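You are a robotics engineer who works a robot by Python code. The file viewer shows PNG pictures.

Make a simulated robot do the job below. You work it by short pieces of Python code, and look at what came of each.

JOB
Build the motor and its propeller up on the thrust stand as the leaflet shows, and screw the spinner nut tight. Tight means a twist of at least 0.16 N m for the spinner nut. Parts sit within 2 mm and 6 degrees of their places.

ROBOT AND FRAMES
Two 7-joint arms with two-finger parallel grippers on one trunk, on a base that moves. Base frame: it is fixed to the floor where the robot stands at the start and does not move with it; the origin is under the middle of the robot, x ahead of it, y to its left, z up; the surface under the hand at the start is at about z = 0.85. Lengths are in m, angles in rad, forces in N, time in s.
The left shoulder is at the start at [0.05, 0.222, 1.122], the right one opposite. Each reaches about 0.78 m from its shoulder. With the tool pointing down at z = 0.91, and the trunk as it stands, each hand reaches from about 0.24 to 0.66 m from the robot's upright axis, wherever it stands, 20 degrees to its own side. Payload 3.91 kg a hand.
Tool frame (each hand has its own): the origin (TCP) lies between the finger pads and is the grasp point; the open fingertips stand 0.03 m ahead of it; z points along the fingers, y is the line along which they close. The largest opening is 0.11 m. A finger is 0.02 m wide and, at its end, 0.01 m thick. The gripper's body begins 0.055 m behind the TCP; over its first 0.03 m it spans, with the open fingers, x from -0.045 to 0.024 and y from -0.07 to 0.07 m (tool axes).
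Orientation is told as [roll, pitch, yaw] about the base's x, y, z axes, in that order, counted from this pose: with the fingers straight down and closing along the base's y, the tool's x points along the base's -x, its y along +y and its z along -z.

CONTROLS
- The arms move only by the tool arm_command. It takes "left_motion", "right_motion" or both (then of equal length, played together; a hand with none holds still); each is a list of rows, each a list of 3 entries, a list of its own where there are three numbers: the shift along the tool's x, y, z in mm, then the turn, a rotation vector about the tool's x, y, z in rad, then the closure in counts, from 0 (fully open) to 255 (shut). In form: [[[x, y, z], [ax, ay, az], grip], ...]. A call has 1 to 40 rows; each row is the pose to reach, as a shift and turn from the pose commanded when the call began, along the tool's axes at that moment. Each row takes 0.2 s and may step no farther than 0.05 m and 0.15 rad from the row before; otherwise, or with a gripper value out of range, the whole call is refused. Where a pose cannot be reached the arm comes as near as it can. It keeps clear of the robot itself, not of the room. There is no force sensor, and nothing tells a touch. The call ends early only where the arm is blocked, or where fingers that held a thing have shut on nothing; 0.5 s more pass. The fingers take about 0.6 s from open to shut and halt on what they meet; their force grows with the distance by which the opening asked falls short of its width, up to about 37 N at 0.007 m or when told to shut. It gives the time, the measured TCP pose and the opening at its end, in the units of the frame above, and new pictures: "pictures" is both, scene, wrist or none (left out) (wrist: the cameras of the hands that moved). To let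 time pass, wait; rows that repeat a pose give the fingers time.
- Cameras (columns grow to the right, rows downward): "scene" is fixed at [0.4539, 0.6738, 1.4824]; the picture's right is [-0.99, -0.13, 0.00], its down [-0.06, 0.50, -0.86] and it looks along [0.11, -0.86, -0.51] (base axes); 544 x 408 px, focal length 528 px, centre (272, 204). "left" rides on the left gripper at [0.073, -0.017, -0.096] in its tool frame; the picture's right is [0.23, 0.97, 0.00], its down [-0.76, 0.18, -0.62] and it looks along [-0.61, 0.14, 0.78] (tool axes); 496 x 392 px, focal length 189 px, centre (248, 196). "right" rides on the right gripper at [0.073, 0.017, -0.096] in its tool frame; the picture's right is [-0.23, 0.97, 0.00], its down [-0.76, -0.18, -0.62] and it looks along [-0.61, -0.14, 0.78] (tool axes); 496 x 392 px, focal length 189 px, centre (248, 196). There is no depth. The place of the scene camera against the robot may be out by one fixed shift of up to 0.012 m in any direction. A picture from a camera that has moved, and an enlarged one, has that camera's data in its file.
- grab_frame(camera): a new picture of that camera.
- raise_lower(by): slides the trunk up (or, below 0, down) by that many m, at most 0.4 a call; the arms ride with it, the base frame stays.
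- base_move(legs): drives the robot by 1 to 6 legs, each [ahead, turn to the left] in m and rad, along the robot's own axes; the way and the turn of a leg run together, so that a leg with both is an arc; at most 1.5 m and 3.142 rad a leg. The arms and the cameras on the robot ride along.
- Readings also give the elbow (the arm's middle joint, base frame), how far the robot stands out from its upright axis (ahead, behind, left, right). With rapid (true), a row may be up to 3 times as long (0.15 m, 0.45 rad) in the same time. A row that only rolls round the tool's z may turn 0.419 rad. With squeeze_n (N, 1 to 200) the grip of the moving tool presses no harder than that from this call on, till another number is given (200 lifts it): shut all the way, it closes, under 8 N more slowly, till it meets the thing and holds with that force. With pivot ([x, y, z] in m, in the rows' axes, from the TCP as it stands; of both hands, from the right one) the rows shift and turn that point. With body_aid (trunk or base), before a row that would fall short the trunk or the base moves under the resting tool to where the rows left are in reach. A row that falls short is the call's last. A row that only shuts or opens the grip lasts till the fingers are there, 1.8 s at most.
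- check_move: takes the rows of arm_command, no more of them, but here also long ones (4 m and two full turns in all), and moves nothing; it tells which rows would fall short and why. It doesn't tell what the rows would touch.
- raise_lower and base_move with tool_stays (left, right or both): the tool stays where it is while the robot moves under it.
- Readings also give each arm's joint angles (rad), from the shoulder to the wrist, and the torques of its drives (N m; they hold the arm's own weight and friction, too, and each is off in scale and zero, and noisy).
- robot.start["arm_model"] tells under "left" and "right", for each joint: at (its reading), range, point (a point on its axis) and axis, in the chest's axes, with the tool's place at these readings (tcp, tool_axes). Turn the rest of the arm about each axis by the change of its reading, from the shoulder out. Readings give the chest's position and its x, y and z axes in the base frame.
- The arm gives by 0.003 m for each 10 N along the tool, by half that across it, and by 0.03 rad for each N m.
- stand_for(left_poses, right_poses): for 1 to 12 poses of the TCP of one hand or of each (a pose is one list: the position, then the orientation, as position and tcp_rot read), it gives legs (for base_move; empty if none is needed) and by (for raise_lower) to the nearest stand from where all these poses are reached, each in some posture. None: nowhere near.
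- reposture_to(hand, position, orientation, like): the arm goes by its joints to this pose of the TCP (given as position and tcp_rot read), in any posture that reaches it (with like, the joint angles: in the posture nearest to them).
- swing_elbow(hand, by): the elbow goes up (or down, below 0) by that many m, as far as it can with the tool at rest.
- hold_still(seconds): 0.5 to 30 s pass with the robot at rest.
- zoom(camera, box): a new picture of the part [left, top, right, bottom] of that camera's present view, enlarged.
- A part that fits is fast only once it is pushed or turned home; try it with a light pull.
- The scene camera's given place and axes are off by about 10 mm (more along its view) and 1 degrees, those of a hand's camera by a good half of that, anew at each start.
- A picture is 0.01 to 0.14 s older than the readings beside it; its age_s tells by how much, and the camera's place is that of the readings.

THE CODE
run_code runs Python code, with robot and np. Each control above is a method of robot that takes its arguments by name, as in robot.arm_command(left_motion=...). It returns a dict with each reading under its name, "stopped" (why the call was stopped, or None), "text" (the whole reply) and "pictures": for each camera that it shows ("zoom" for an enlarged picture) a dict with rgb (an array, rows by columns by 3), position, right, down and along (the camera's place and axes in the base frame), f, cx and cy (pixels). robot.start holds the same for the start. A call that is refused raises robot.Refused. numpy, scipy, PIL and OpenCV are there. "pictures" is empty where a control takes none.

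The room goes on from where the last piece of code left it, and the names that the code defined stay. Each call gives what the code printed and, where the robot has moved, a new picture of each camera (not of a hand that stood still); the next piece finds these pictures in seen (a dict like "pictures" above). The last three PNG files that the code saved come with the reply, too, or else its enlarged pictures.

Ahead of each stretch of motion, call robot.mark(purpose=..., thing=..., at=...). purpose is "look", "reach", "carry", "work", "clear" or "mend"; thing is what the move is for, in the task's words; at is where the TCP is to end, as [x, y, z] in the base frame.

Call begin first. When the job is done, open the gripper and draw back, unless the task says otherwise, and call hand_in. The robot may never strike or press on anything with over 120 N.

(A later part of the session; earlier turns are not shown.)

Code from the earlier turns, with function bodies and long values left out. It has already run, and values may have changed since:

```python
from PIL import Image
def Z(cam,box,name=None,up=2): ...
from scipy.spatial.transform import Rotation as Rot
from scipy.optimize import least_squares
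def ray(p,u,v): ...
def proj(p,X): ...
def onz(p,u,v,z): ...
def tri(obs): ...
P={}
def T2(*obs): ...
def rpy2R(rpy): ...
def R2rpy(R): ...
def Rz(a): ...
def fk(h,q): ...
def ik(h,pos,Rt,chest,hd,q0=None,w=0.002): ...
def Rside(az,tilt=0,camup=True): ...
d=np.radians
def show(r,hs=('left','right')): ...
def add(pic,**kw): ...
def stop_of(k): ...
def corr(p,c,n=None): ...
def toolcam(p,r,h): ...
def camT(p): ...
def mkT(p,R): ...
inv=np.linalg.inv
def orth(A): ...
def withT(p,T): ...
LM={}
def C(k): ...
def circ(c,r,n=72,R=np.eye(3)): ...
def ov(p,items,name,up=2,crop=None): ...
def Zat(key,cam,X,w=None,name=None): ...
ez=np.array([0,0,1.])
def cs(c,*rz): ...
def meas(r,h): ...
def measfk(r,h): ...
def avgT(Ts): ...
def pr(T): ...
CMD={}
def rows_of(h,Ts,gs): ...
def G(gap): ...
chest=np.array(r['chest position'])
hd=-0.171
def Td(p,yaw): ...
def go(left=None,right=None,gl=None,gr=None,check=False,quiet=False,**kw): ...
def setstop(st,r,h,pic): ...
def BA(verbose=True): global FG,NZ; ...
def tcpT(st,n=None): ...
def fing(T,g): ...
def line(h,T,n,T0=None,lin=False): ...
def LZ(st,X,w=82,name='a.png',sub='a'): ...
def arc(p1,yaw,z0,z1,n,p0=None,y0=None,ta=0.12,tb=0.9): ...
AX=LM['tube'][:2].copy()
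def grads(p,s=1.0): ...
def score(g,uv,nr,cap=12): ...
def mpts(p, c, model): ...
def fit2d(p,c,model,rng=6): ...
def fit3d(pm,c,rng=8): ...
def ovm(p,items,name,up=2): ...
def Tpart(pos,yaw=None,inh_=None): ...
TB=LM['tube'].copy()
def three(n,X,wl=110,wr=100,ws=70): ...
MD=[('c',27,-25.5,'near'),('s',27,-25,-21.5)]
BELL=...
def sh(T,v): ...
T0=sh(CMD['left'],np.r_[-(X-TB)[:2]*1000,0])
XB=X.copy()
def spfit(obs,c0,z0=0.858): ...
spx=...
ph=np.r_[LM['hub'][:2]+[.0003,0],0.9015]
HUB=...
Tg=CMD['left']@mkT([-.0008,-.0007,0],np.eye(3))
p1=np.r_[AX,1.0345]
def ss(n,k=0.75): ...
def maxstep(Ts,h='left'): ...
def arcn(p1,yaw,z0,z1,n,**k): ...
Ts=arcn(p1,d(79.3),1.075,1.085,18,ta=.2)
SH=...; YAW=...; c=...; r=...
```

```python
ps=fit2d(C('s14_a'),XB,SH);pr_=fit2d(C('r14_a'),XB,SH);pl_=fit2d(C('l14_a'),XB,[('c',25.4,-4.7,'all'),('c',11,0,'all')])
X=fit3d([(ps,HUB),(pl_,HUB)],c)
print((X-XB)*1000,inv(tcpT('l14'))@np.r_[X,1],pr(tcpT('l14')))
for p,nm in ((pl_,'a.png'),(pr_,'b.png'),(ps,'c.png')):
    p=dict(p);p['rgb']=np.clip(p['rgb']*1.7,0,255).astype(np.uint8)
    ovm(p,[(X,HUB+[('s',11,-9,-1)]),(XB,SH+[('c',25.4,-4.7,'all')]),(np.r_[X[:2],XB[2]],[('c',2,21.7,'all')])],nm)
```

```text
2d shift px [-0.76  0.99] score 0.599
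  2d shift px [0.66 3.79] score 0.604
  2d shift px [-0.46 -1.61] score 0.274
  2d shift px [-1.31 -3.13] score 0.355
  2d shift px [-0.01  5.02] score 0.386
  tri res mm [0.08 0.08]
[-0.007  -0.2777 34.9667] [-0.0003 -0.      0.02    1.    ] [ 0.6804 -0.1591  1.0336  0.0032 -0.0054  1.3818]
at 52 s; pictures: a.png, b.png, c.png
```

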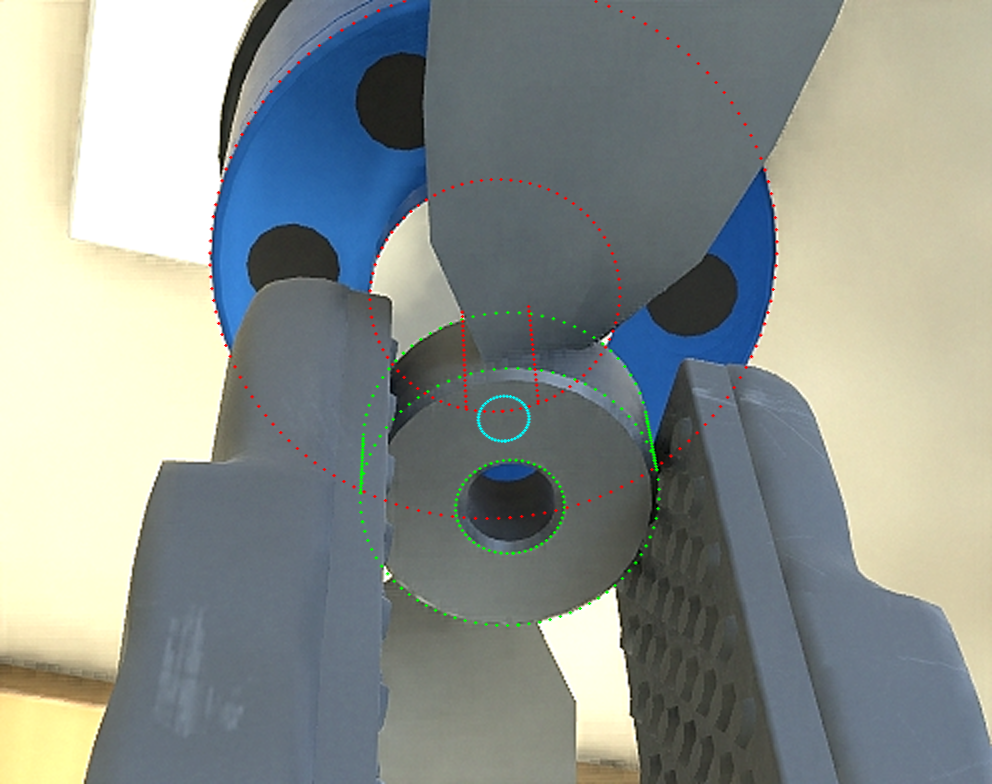

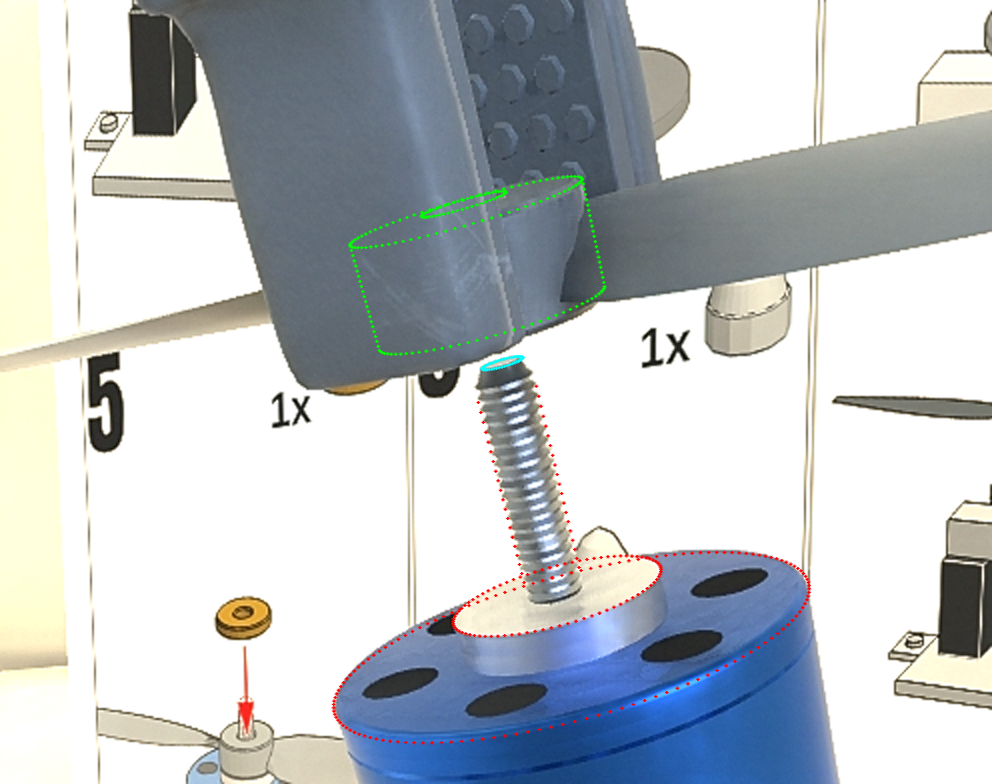

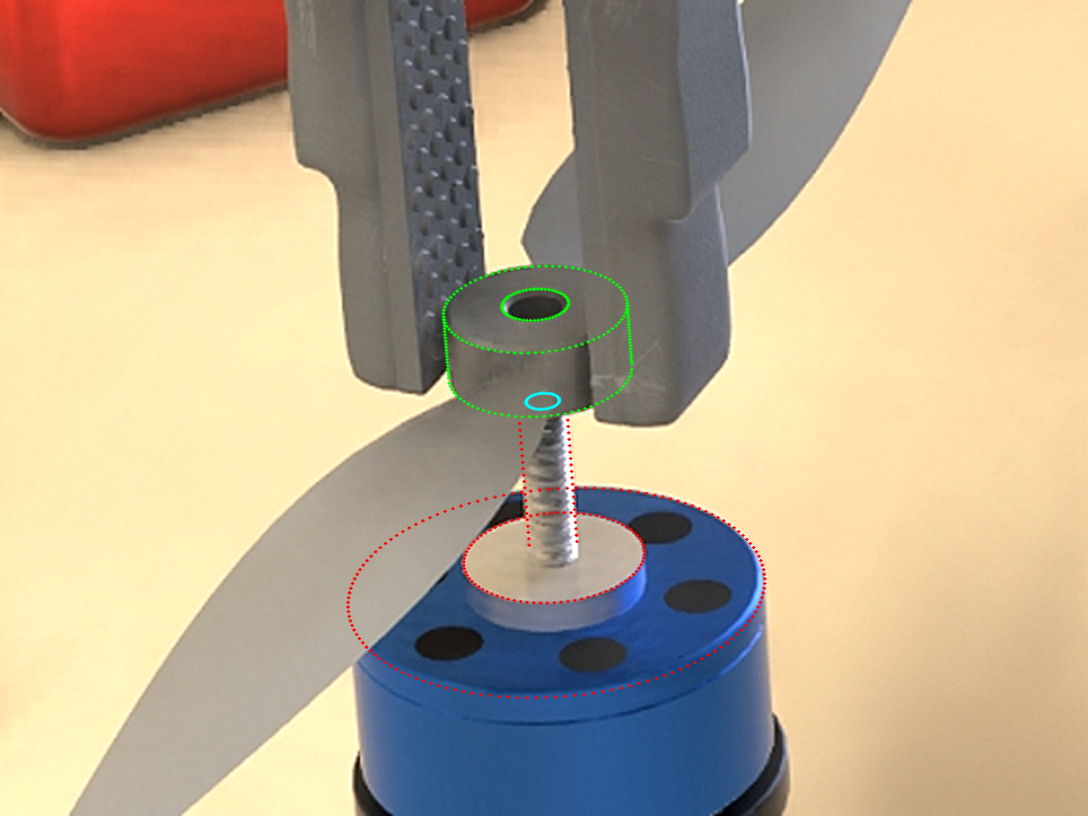

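```python
T0=sh(CMD['left'],np.r_[-(X-XB)[:2]*1000,0])
robot.mark(purpose='carry',thing='propeller',at=sh(T0,[0,0,-25])[:3,3].tolist())
r=go([sh(T0,[0,0,-z]) for z in (1.5,3.5,5.5,8,11)])
if r['left_joint torques'][0]>12.3:
    r=go([sh(T0,[0,0,-z]) for z in (14.5,18.5,22,24.5,26.5,28)])
pl_,pr_,ps=three(15,XB+ez*.008,100,100,70)
c=XB+ez*.010
X=fit3d([(ps,HUB),(pl_,HUB)],c);print((X-XB)*1000)
for p,nm in ((pr_,'b.png'),(ps,'c.png')): ovm(p,[(c,HUB)],nm)
```

```text
stopped: None t 53.2 chest [0.2166, -0.018, 1.1911]
left [0.68, -0.1586, 1.0236] [0.003, -0.006, 1.384] gap 0.0209 
   q [1.785, -0.047, -1.838, 1.127, -1.255, 1.426, -0.466] 
   tq [14.67, 0.56, 5.34, -1.87, -0.09, -0.09, 0.08] elbow [0.5843, 0.1087, 1.25]
left cmd [ 0.6804 -0.1583  1.0235  0.      0.      1.384 ] fk [ 0.681  -0.1583  1.0218  0.0031 -0.0055  1.3828]
stopped: None t 54.7 chest [0.2163, -0.0181, 1.1912]
left [0.6793, -0.158, 1.0103] [-0.002, -0.001, 1.383] gap 0.0209 
   q [1.763, -0.044, -1.85, 1.141, -1.274, 1.396, -0.457] 
   tq [11.86, 1.37, 3.55, -1.05, -0.12, 0.19, 0.1] elbow [0.5855, 0.1114, 1.2423]
left cmd [ 0.6804 -0.1583  1.0065  0.      0.      1.384 ] fk [ 0.68   -0.1588  1.0084 -0.002  -0.0007  1.3809]
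  2d shift px [0.42 2.24] score 0.322
  2d shift px [1.03 4.69] score 0.371
  tri res mm [0.04 0.04]
[-0.2458  0.8592  9.8733]
at 55 s; pictures: scene, left, b.png, c.png
```

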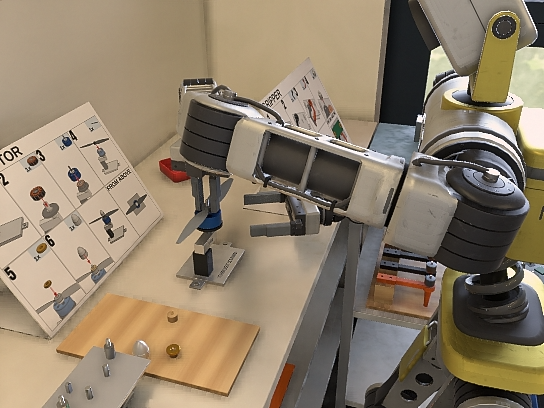

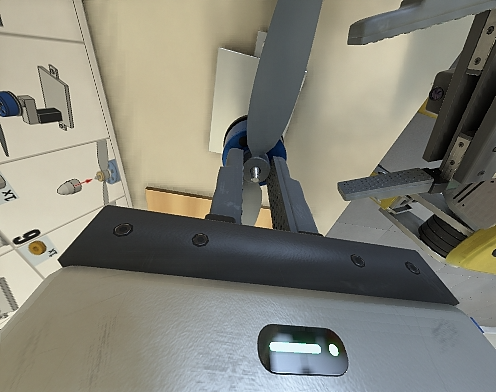

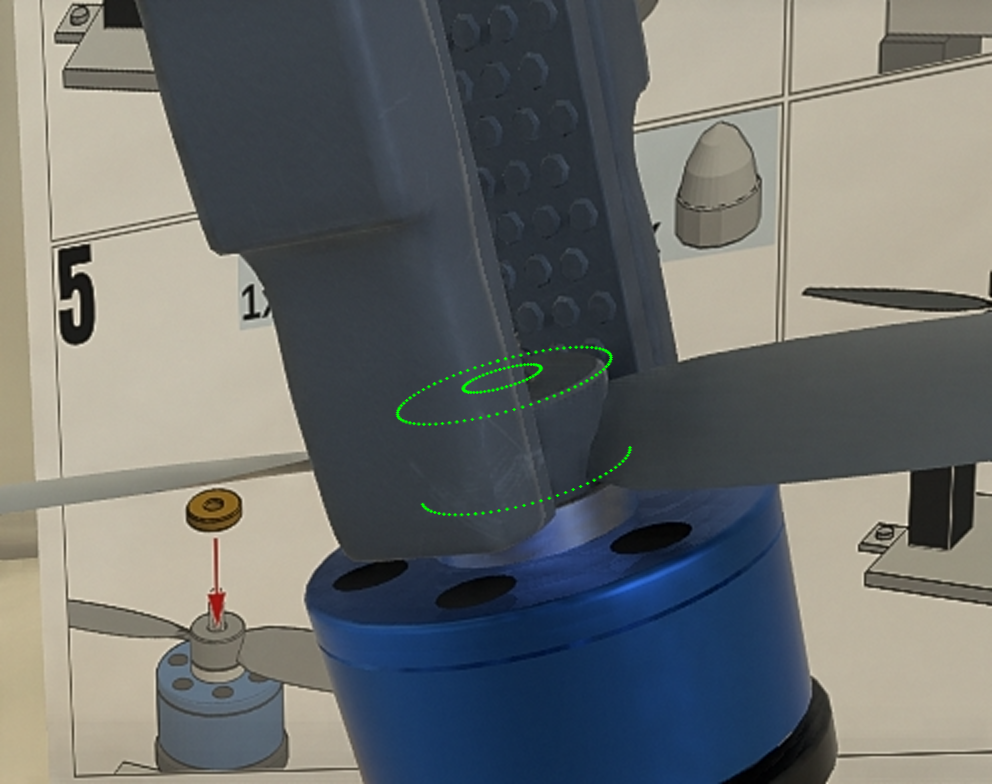

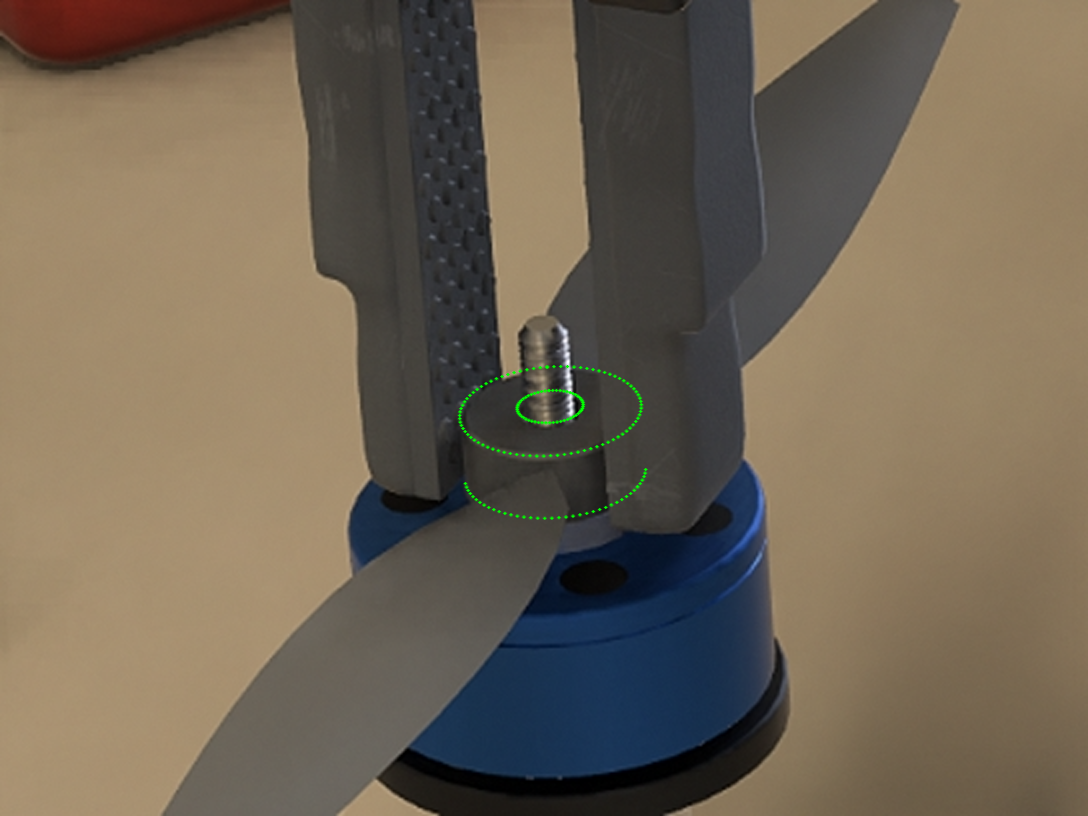

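```python
Te=sh(T0,[0,0,-25.3])
robot.mark(purpose='clear',thing='propeller',at=Te[:3,3].tolist())
r=go([Te,Te],gl=[255,G(.036)],quiet=True)
pw=np.r_[LM['washer'][:2],0.8975]
Ts=arcn(pw,YAW,1.11,1.03,19)
if go(Ts,check=True):
    robot.mark(purpose='reach',thing='washer',at=pw.tolist())
    r=go(Ts)
    WA=[('c',11,-.6,'all'),('c',11,-3.2,'near'),('c',4,0,'all')]
    p=LZ('l16',LM['washer'],90);ps=Zat('s16_a','scene',LM['washer'],70)
    q=fit2d(p,LM['washer'],WA,10);Xh=onz(p,*proj(q,LM['washer']),LM['washer'][2])
    wt=inv(tcpT('l16'))@np.r_[Xh,1];print('in tool',wt,pr(tcpT('l16')))
    ovm(q,[(LM['washer'],WA)],'a.png');ov(ps,[fing(tcpT('l16'),r['left_finger_gap'])],'b.png')
    p=LZ('r16',XB,140);ovm(p,[(XB,BELL),(TB,MD),(XB+ez*.01,HUB)],'c.png')
```

```text
rows 19
every row is in reach
stopped: None t 59.6 chest [0.2167, -0.018, 1.1909]
left [0.6849, 0.0994, 0.8986] [-0.002, -0.001, 1.383] gap 0.0357 
   q [1.667, 0.73, -2.047, 1.752, -1.574, 1.152, -0.579] 
   tq [12.47, -0.9, 6.02, -0.65, -0.14, -0.13, 0.09] elbow [0.5645, 0.3343, 1.2043]
left cmd [0.685  0.0989 0.8975 0.     0.     1.384 ] fk [ 0.6855  0.0996  0.8973 -0.0016  0.0001  1.3851]
  2d shift px [0.1  0.99] score 0.542
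in tool [0.0003 0.     0.0257 1.    ] [ 0.685   0.0993  0.8983 -0.0017 -0.0005  1.3833]
at 60 s; pictures: scene, left, a.png, b.png, c.png
```

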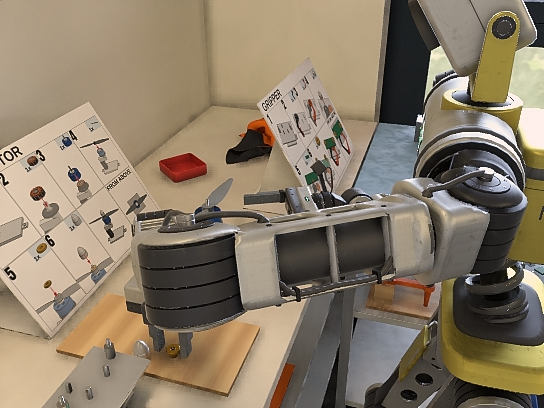

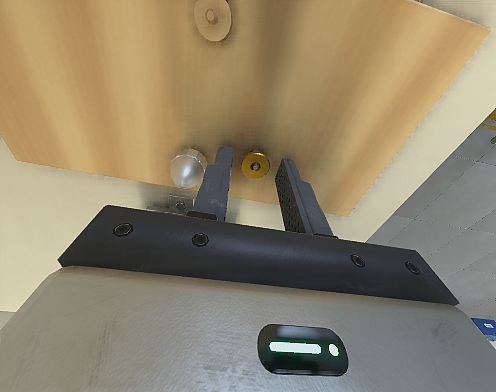

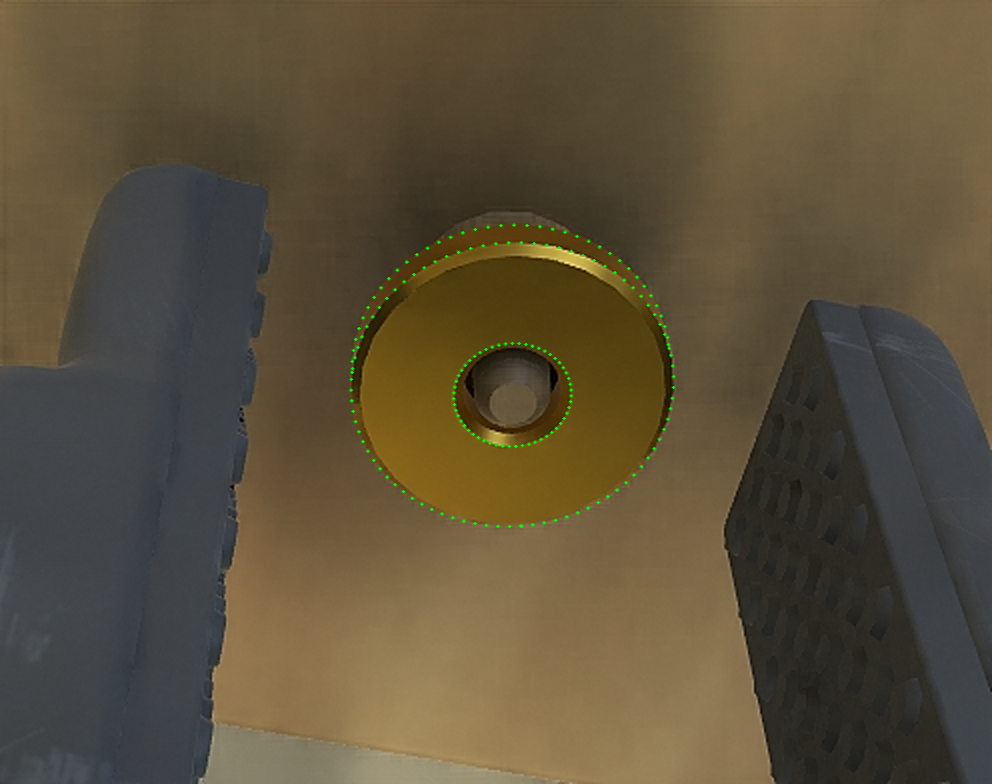

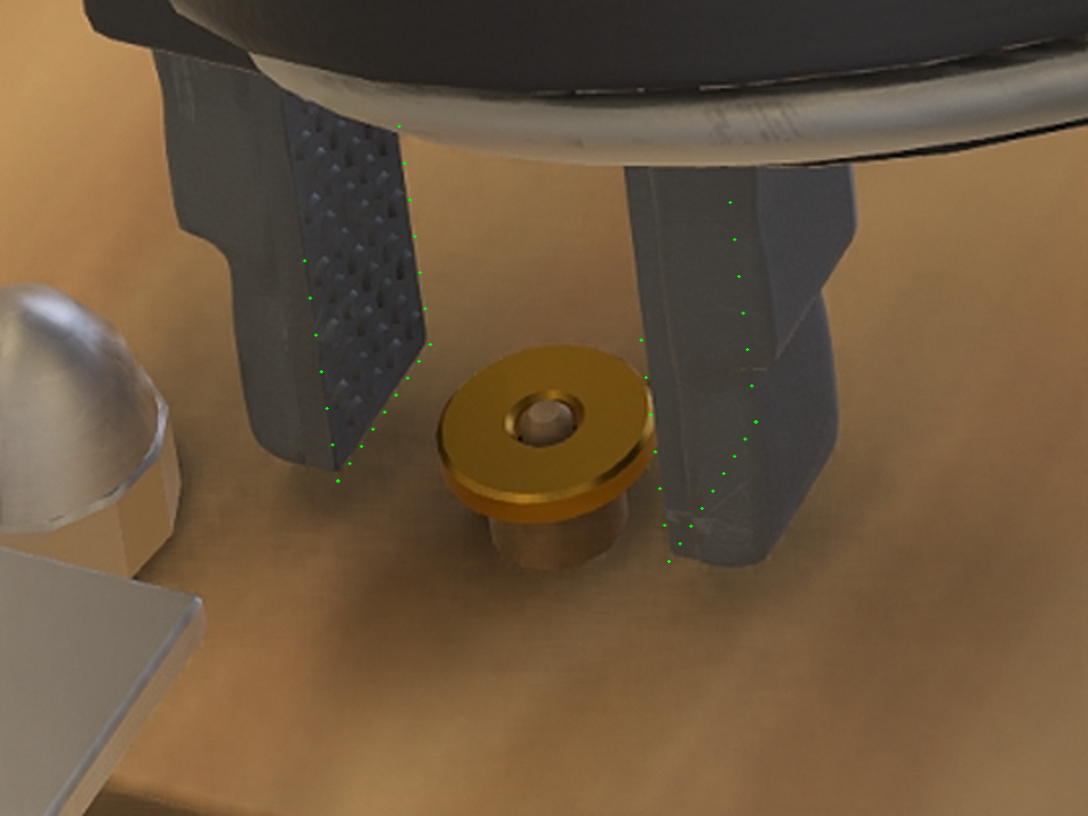

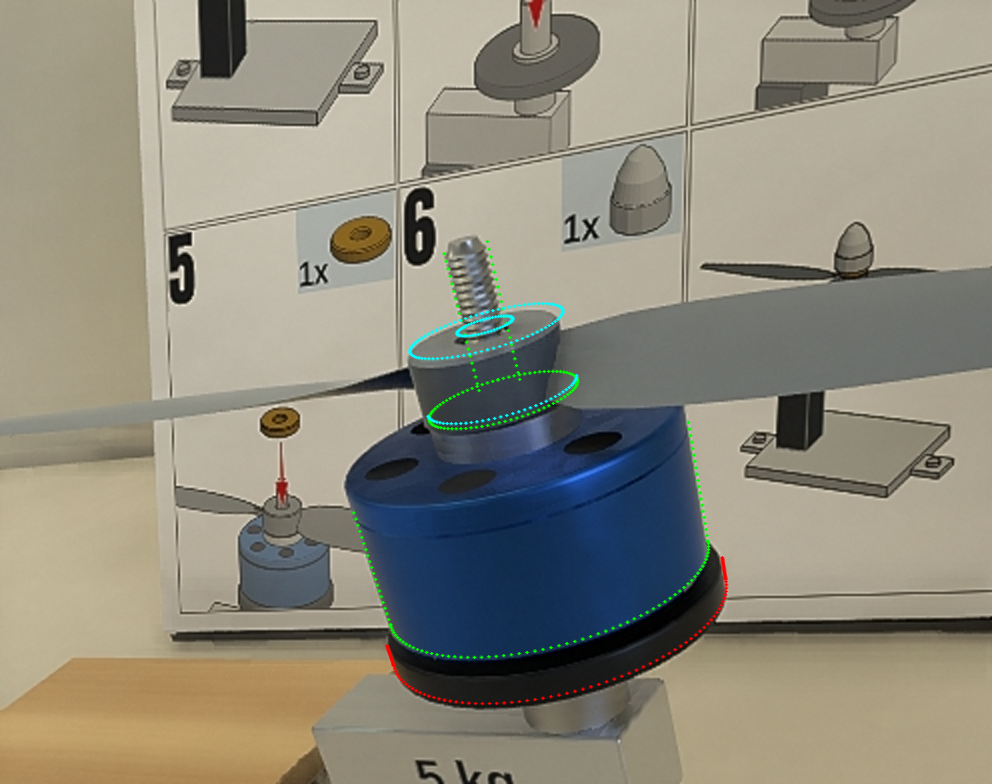

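```python
LZ('l16',np.r_[spx[:2],.868],82,sub='sp')
Tg=sh(CMD['left'],[0,-.2,-1.6])
robot.mark(purpose='reach',thing='washer',at=Tg[:3,3].tolist())
r=go([Tg,Tg],gl=[G(.032),255])
p1=np.r_[AX+[0,.0003],1.033]
Ts=arcn(p1,YAW,1.13,1.09,19)
print(np.array([T[:3,3] for T in Ts]))
if 0.018<r['left_finger_gap']<0.024 and go(Ts,check=True):
    robot.mark(purpose='carry',thing='washer',at=p1.tolist())
    r=go(Ts)
    pl_,pr_,ps=three(17,XB+ez*.018,100,100,70)
    c=(tcpT('l17')@[0,0,.0243,1])[:3];XH=XB+ez*.0095
    SH2=[('c',11,8.9,'all'),('s',2.9,12,19)]
    ps=fit2d(ps,XB,SH2);pr_=fit2d(pr_,XB,SH2+[('c',2,21.7,'all')]);pl_=fit2d(pl_,XB,[('c',25.4,-4.7,'all'),('c',11,8.9,'near')])
    X=fit3d([(ps,WA),(pl_,WA)],c);print((X-XB)*1000,inv(tcpT('l17'))@np.r_[X,1])
    for p,nm in ((pl_,'a.png'),(pr_,'b.png'),(ps,'c.png')): ovm(p,[(X,WA),(XB,SH2+[('c',25.4,-4.7,'all')]),(np.r_[X[:2],XB[2]],[('c',2,21.7,'all')])],nm)
```

```text
stopped: None t 60.3 chest [0.2166, -0.0181, 1.1909]
left [0.6847, 0.0988, 0.8972] [-0.002, 0.0, 1.383] gap 0.0206 
   q [1.665, 0.73, -2.049, 1.754, -1.578, 1.15, -0.576] 
   tq [11.05, -1.2, 5.43, -0.58, -0.04, -0.02, 0.01] elbow [0.562, 0.3348, 1.2048]
left cmd [0.685  0.0987 0.8959 0.     0.     1.384 ] fk [ 0.6847  0.0997  0.8961 -0.0019 -0.0012  1.3848]
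rows 19
[[ 0.685   0.0987  0.9017]
 [ 0.685   0.0987  0.9093]
 [ 0.685   0.0986  0.9202]
 [ 0.685   0.0983  0.9356]
 [ 0.685   0.0973  0.9562]
 [ 0.6849  0.0943  0.9821]
 [ 0.6848  0.0866  1.0121]
 [ 0.6845  0.0695  1.0425]
 [ 0.684   0.0408  1.0664]
 [ 0.6833  0.0051  1.0803]
 [ 0.6826 -0.032   1.0859]
 [ 0.682  -0.067   1.0858]
 [ 0.6815 -0.0978  1.0818]
 [ 0.681  -0.1229  1.0752]
 [ 0.6807 -0.1416  1.0665]
 [ 0.6804 -0.153   1.0562]
 [ 0.6804 -0.1574  1.0463]
 [ 0.6804 -0.1582  1.0388]
 [ 0.6804 -0.1583  1.033 ]]
every row is in reach
stopped: None t 64.5 chest [0.2162, -0.0177, 1.191]
left [0.6803, -0.1588, 1.0321] [0.002, -0.003, 1.384] gap 0.0206 
   q [1.812, -0.049, -1.841, 1.126, -1.23, 1.431, -0.471] 
   tq [14.64, 1.6, 5.4, -1.66, -0.13, -0.1, 0.1] elbow [0.585, 0.1068, 1.2545]
left cmd [ 0.6804 -0.1583  1.033   0.      0.      1.384 ] fk [ 0.6801 -0.1591  1.0325  0.0002 -0.0024  1.3811]
  2d shift px [-0.1   0.48] score 0.578
  2d shift px [-2.47  1.14] score 0.354
  2d shift px [-1.24 -0.06] score 0.296
  2d shift px [0.4  0.57] score 0.459
  2d shift px [ 1.17 -3.53] score 0.542
  tri res mm [0.09 0.09]
[ 0.3041 -0.6075 28.9902] [0.0004 0.     0.0247 1.    ]
at 65 s; pictures: scene, left, a.png, b.png, c.png
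```

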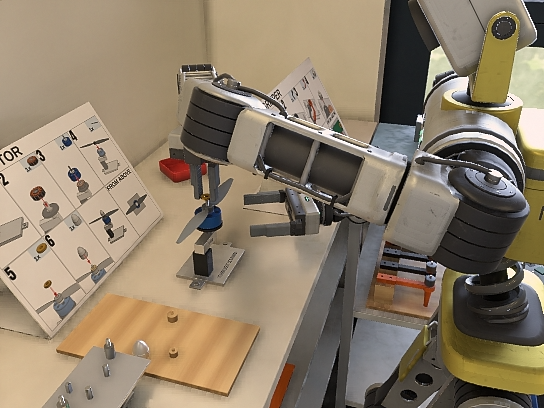

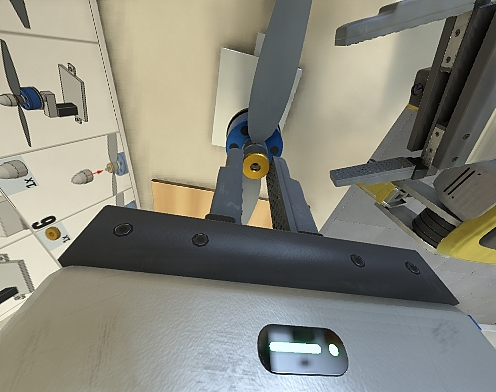

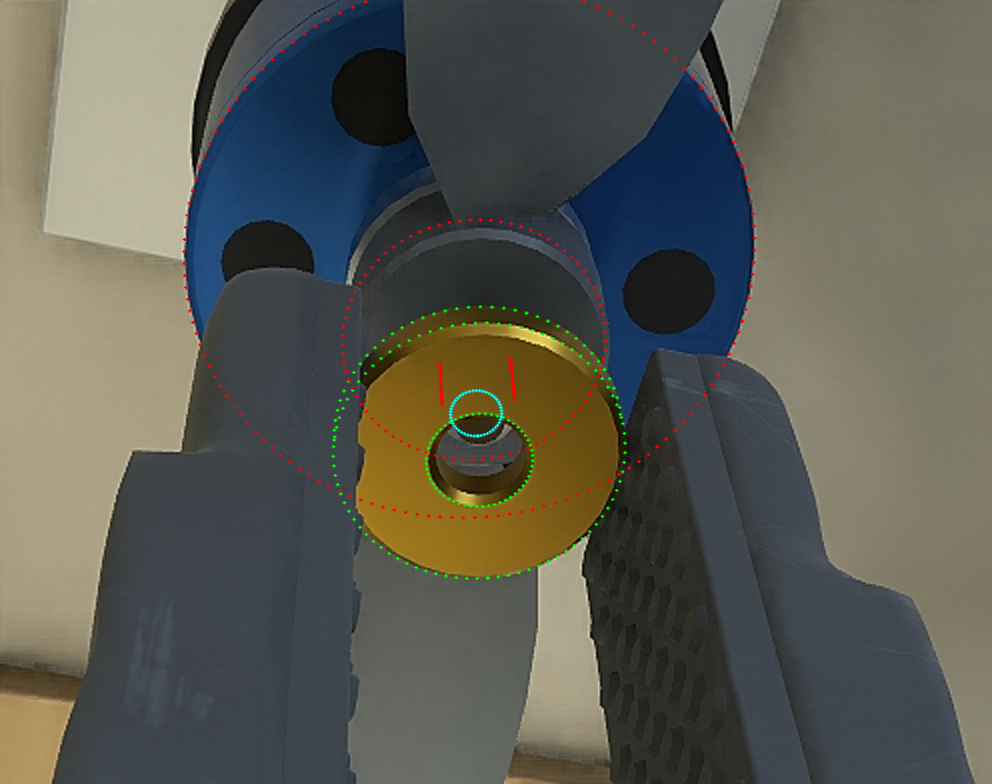

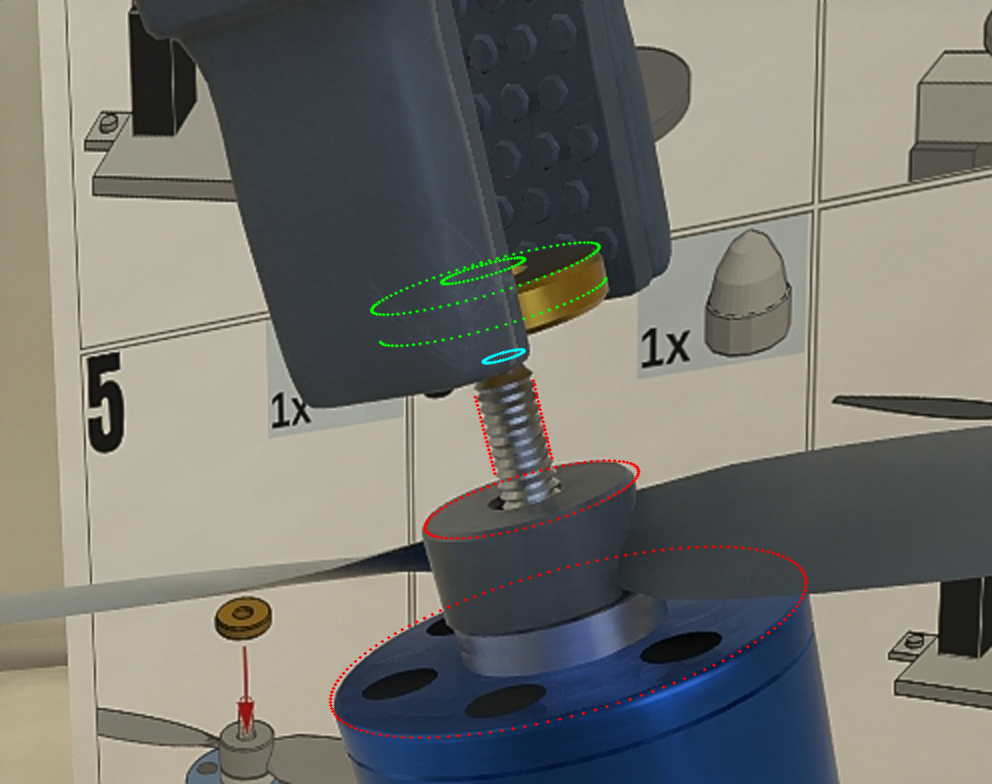

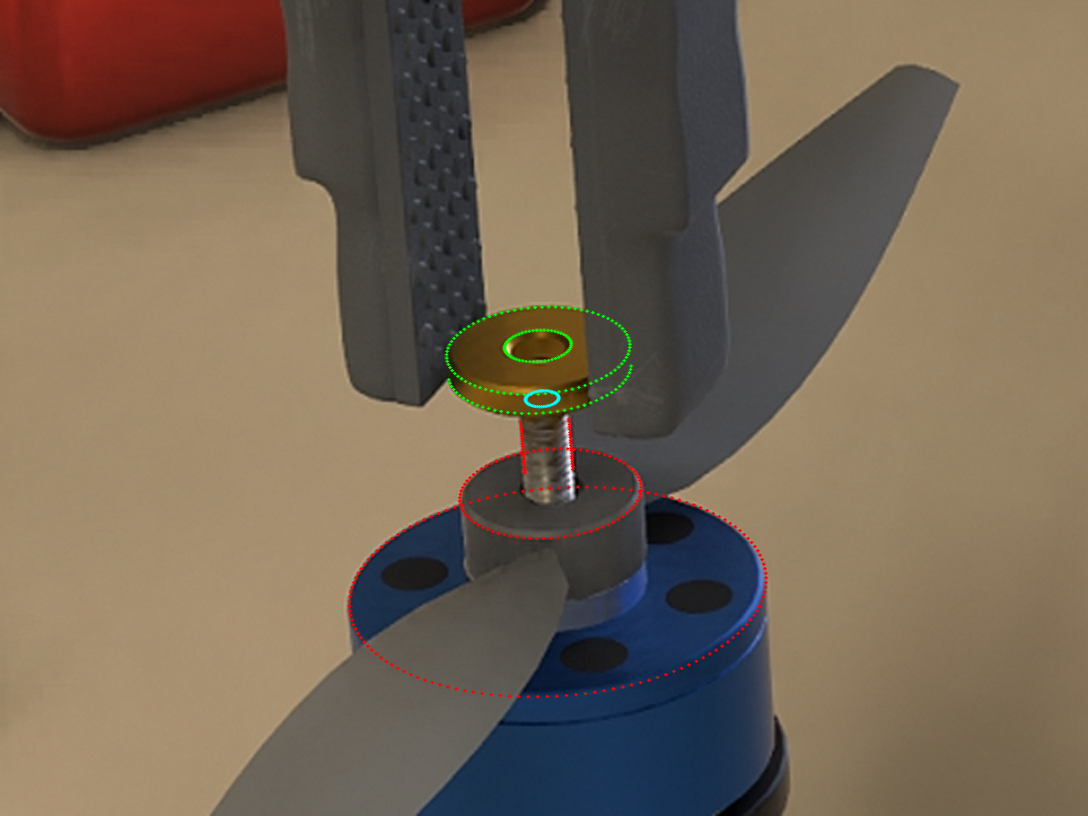

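```python
T0=sh(CMD['left'],[-.2,.6,0])
robot.mark(purpose='carry',thing='washer',at=sh(T0,[0,0,-15.5])[:3,3].tolist())
r=go([sh(T0,[0,0,-z]) for z in (1.2,3,5,7.5,10.5,13.5,15.5,17)])
pl_,pr_,ps=three(18,XB+ez*.012,100,100,70)
c=XB+ez*.0137
X=fit3d([(ps,WA),(pl_,WA)],c,10);print((X-XB)*1000)
for p,nm in ((pr_,'b.png'),(ps,'c.png')): ovm(p,[(c,WA)],nm)
def spv(x,c=None):
    t=x[3]+np.arange(12)*np.pi/6;c=np.array([x[0],x[1],x[5]]) if c is None else c
    return [c+np.c_[x[2]*np.cos(t),x[2]*np.sin(t),np.full(12,h)] for h in (0,x[4])]
ov(C('l16_sp'),spv(spx),'a.png')
```

```text
stopped: None t 66.3 chest [0.2158, -0.0176, 1.1911]
left [0.6792, -0.1579, 1.0185] [0.001, -0.003, 1.386] gap 0.0206 
   q [1.787, -0.044, -1.855, 1.138, -1.248, 1.405, -0.463] 
   tq [11.44, 0.4, 3.82, -0.73, 0.14, -0.2, 0.09] elbow [0.5849, 0.1093, 1.2512]
left cmd [ 0.6802 -0.1577  1.016   0.      0.      1.384 ] fk [ 0.68   -0.1574  1.0177 -0.     -0.0019  1.3833]
  2d shift px [-1.04 -2.75] score 0.422
  2d shift px [2.47 7.48] score 0.496
  tri res mm [0.2 0.2]
[-0.1754  0.662  14.8486]
at 66 s; pictures: scene, left, b.png, c.png, a.png
```

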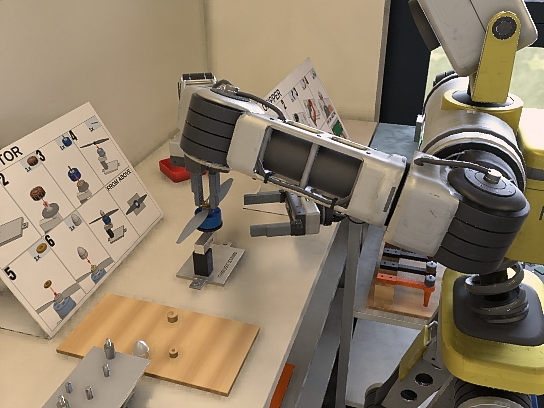

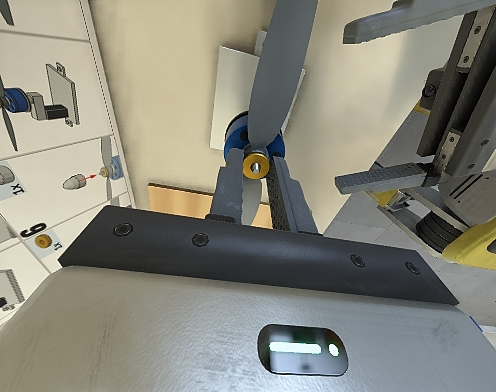

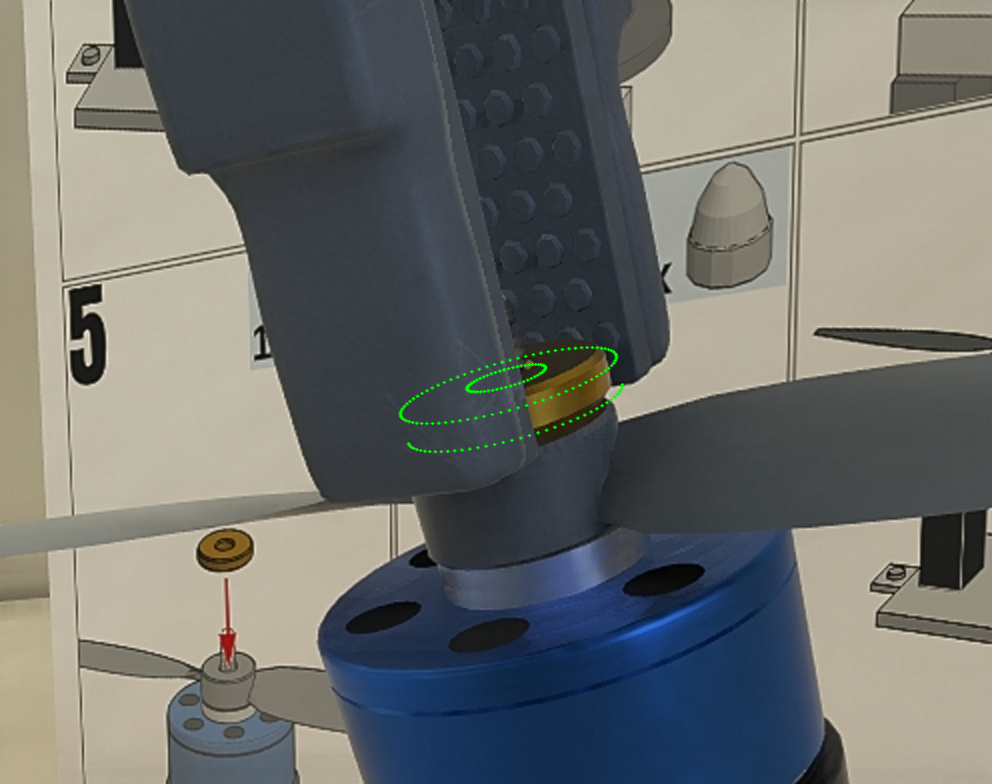

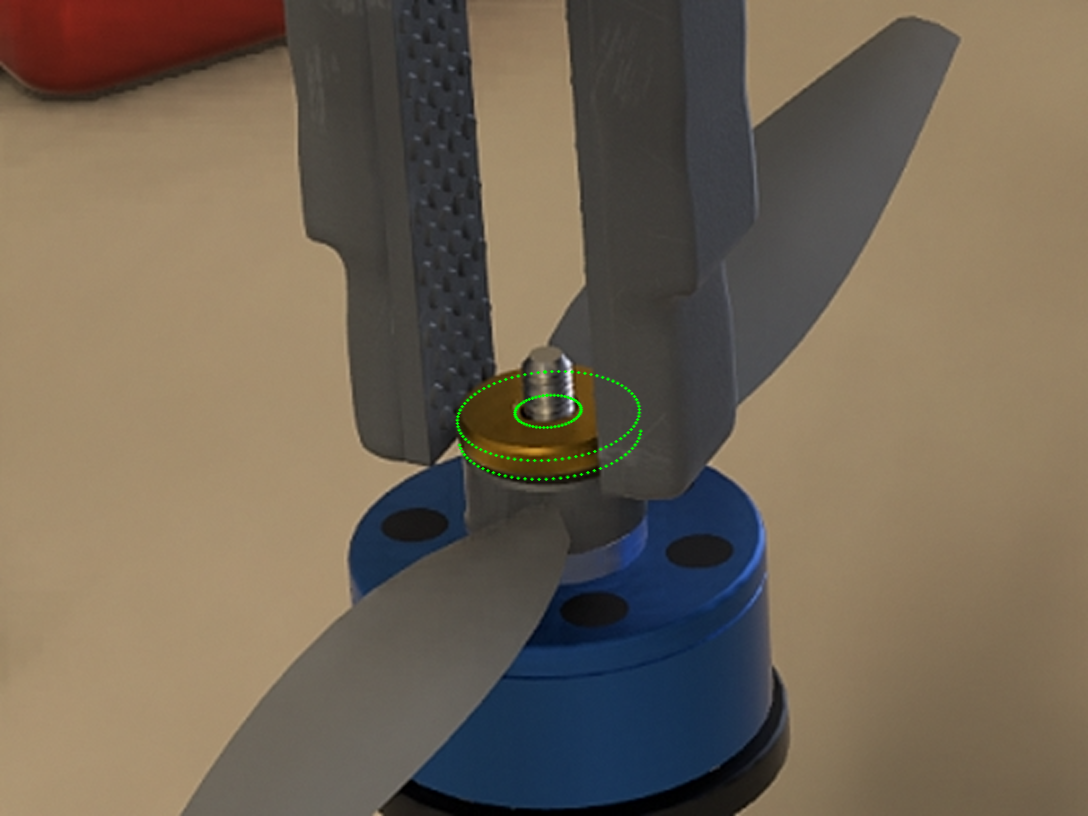

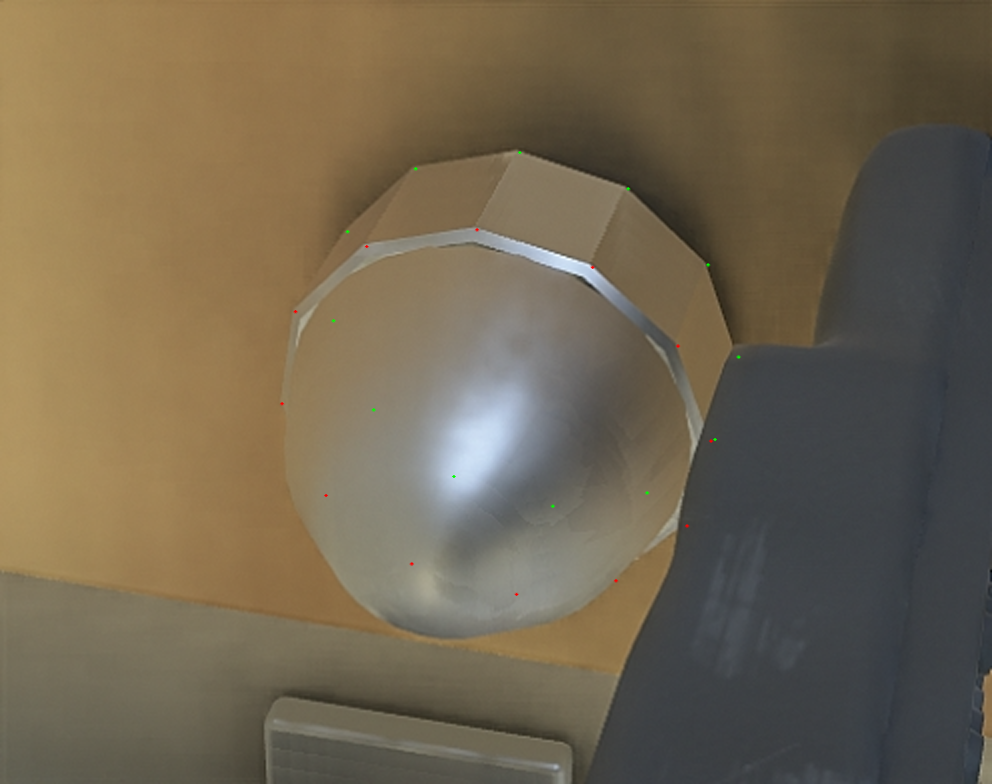

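```python
Te=sh(T0,[0,0,-15.0])
robot.mark(purpose='clear',thing='washer',at=Te[:3,3].tolist())
r=go([Te,Te],gl=[255,G(.042)],quiet=True)
psn=np.r_[spx[:2],0.8895]
YS=spx[3]+d(15+240)
def arc2(p1,yaw,z0,z1,n):
    Ts=arc(p1,YAW,z0,z1,n)
    w=np.clip((np.arange(1,n+1)-2)/(n-4.),0,1);w=w-0.25*np.sin(2*np.pi*w)/(2*np.pi)
    return [Td(T[:3,3],YAW+(yaw-YAW)*s) for T,s in zip(Ts,w)]
Ts=arc2(psn,YS,1.11,1.08,30);print(maxstep(Ts));print(np.array([pr(T) for T in Ts])[:,[0,1,2,5]])
print(pr(tcpT('r18')),pr(CMD['right']))
for az in (15,5,-5):
    R_=Rside(d(az));TH=mkT(np.r_[AX,0.9632]-0.014*R_[:,2],R_)
    print(az,ik('right',TH[:3,3],R_,chest,hd,np.array(r['right_joint angles'])))
    go(None,line('right',TH,10),check=True)
```

```text
(np.float64(0.024786559111194918), 0.1435789834875827)
[[ 0.6802 -0.1577  1.0216  1.384 ]
 [ 0.6802 -0.1577  1.0257  1.384 ]
 [ 0.6802 -0.1575  1.0307  1.4706]
 [ 0.6803 -0.157   1.037   1.5589]
 [ 0.6806 -0.1556  1.0448  1.6504]
 [ 0.6814 -0.1521  1.054   1.7464]
 [ 0.683  -0.1447  1.0633  1.8482]
 [ 0.6855 -0.133   1.0708  1.9564]
 [ 0.6888 -0.1177  1.0757  2.0715]
 [ 0.6926 -0.0998  1.0783  2.1934]
 [ 0.697  -0.0798  1.0788  2.3218]
 [ 0.7016 -0.0582  1.0772  2.456 ]
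 [ 0.7065 -0.0356  1.0735  2.5947]
 [ 0.7114 -0.0125  1.0678  2.7366]
 [ 0.7164  0.0105  1.0598  2.8802]
 [ 0.7211  0.0325  1.0494  3.0238]
 [ 0.7255  0.0527  1.0366 -3.1175]
 [ 0.7292  0.07    1.0213 -2.9788]
 [ 0.7321  0.0835  1.0041 -2.8447]
 [ 0.7342  0.0929  0.9861 -2.7163]
 [ 0.7354  0.0987  0.9685 -2.5943]
 [ 0.7361  0.102   0.9524 -2.4792]
 [ 0.7365  0.1036  0.9383 -2.371 ]
 [ 0.7366  0.1044  0.9264 -2.2693]
 [ 0.7367  0.1048  0.9165 -2.1732]
 [ 0.7367  0.1049  0.9085 -2.0817]
 [ 0.7368  0.1049  0.9022 -1.9935]
 [ 0.7368  0.105   0.8972 -1.9069]
 [ 0.7368  0.105   0.8931 -1.9069]
 [ 0.7368  0.105   0.8895 -1.9069]]
[ 0.5796 -0.185   0.9596 -0.4122  1.5653  2.9933] [ 0.5805 -0.1856  0.9601 -0.1065  1.5647 -2.9852]
15 (array([-0.1237,  0.0865, -0.333 ,  2.0226, -2.8435,  0.3157, -0.2433]), np.float64(8.24021732031545e-06), array([ 0.2072, -0.2617,  0.8956]))
every row is in reach
5 (array([-0.2356, -0.2511, -0.2289,  2.0193, -2.8623,  0.3031, -0.5605]), np.float64(3.697845547399346e-05), array([ 0.194 , -0.1605,  0.9089]))
right hand would fall short: row 5, 6, 7, 8, 9, 10 (row 5: the arm would meet the robot's body; short by 0.007 m and 0.017 rad; another posture of the arm reaches the last pose; with body_aid the robot looks for a place from which the rows are in reach)
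-5 (array([-0.2907, -0.4014, -0.2051,  1.9716, -2.8623,  0.1585, -0.7145]), np.float64(0.012091085593576334), array([ 0.1901, -0.1175,  0.9261]))
right hand would fall short: row 4, 5, 6, 7, 8, 9, 10 (row 4: the arm would meet the robot's body; short by 0.01 m and 0.035 rad; another posture of the arm reaches the last pose; with body_aid the robot looks for a place from which the rows are in reach)
at 67 s; pictures: scene, left
```

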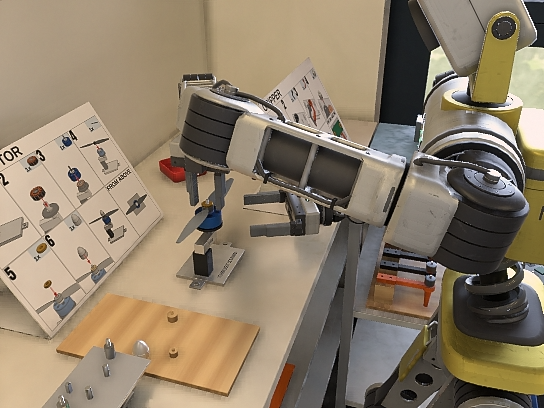

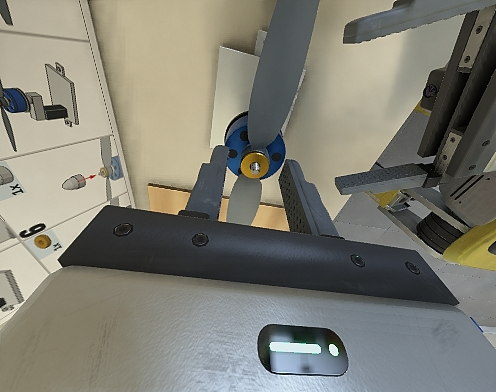

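```python
n=33
Ts=arc(psn,YAW,1.11,1.10,400)
s=np.arange(1,n+1)/n;idx=np.clip((400*(s**1.12-0.0)).round().astype(int)-1,0,399)
Ts=[Ts[i] for i in idx]
w=np.clip((np.arange(1,n+1)-3)/23.,0,1);w=w-0.05*np.sin(2*np.pi*w)/(2*np.pi)
Ts=[Td(T[:3,3],YAW+(YS-YAW)*k) for T,k in zip(Ts,w)]
print(maxstep(Ts));print(np.array([pr(T) for T in Ts])[[0,2,4,6,8,21,22,23,24,25,26,28,30,32]][:,[0,1,2,5]])
R_=Rside(d(15));TH=mkT(np.r_[AX,0.9627]-0.016*R_[:,2],R_)
Tr=[CMD['right'].copy()]*14+line('right',TH,19)
gr=np.r_[np.zeros(14),ss(19)*G(.072)]
if go(Ts,Tr,None,gr,check=True):
    robot.mark(purpose='reach',thing='spinner nut',at=psn.tolist())
    r=go(Ts,Tr,None,gr);YAW=YS
    c=np.r_[spx[:2],.868]
    p=LZ('l19',c,82);ov(p,spv(spx),'a.png');print(inv(tcpT('l19'))@np.r_[spx[:2],spx[5],1])
    ps=Zat('s19_a','scene',XB-ez*.01,90,'b.png')
    p=LZ('r19',XB-ez*.005,200);ovm(p,[(XB,BELL),(TB,MD),(XB+ez*.0137,WA)],'c.png');print(inv(tcpT('r19'))@np.r_[XB,1])
```

```text
(np.float64(0.024844492246394356), 0.13658254519541393)
[[ 0.6802 -0.1577  1.0202  1.384 ]
 [ 0.6802 -0.1577  1.026   1.384 ]
 [ 0.6803 -0.1573  1.0347  1.6319]
 [ 0.6808 -0.1548  1.0478  1.8833]
 [ 0.683  -0.1446  1.0643  2.1409]
 [ 0.733   0.0874  1.0074 -2.4061]
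 [ 0.7347  0.0952  0.9887 -2.2798]
 [ 0.7357  0.0999  0.9708 -2.1547]
 [ 0.7362  0.1025  0.9546 -2.0306]
 [ 0.7365  0.1038  0.9403 -1.9069]
 [ 0.7367  0.1045  0.9282 -1.9069]
 [ 0.7367  0.1049  0.9094 -1.9069]
 [ 0.7368  0.105   0.8975 -1.9069]
 [ 0.7368  0.105   0.8895 -1.9069]]
every row is in reach
stopped: None t 73.9 chest [0.2162, -0.0178, 1.1913]
left [0.7373, 0.1043, 0.8905] [-0.002, 0.001, -1.908] gap 0.0414 
   q [1.733, 0.6, -2.208, 1.501, -1.374, 1.045, 2.206] 
   tq [13.58, -1.36, 5.49, -1.27, -0.12, -0.08, 0.07] elbow [0.5789, 0.3001, 1.2202]
right [0.665, -0.1628, 0.9646] [-2.913, 1.566, 0.489] gap 0.0719 
   q [-0.159, -0.005, -0.265, 2.03, -2.627, 0.353, -0.532] 
   tq [3.07, -1.59, 0.9, 4.95, 0.13, -1.18, -0.16] elbow [0.1972, -0.2326, 0.8925]
left cmd [ 0.7368  0.105   0.8895  0.      0.     -1.9069] fk [ 0.736   0.1053  0.8891 -0.0015  0.0008 -1.9115]
right cmd [ 0.6649 -0.1628  0.9627  2.8798  1.5708  0.    ] fk [ 0.6644 -0.1631  0.9629 -2.6996  1.5661  0.7025]
[0.0001 0.     0.0306 1.    ]
[ 0.0149 -0.0004  0.0162  1.    ]
at 74 s; pictures: scene, right, left, a.png, b.png, c.png
```

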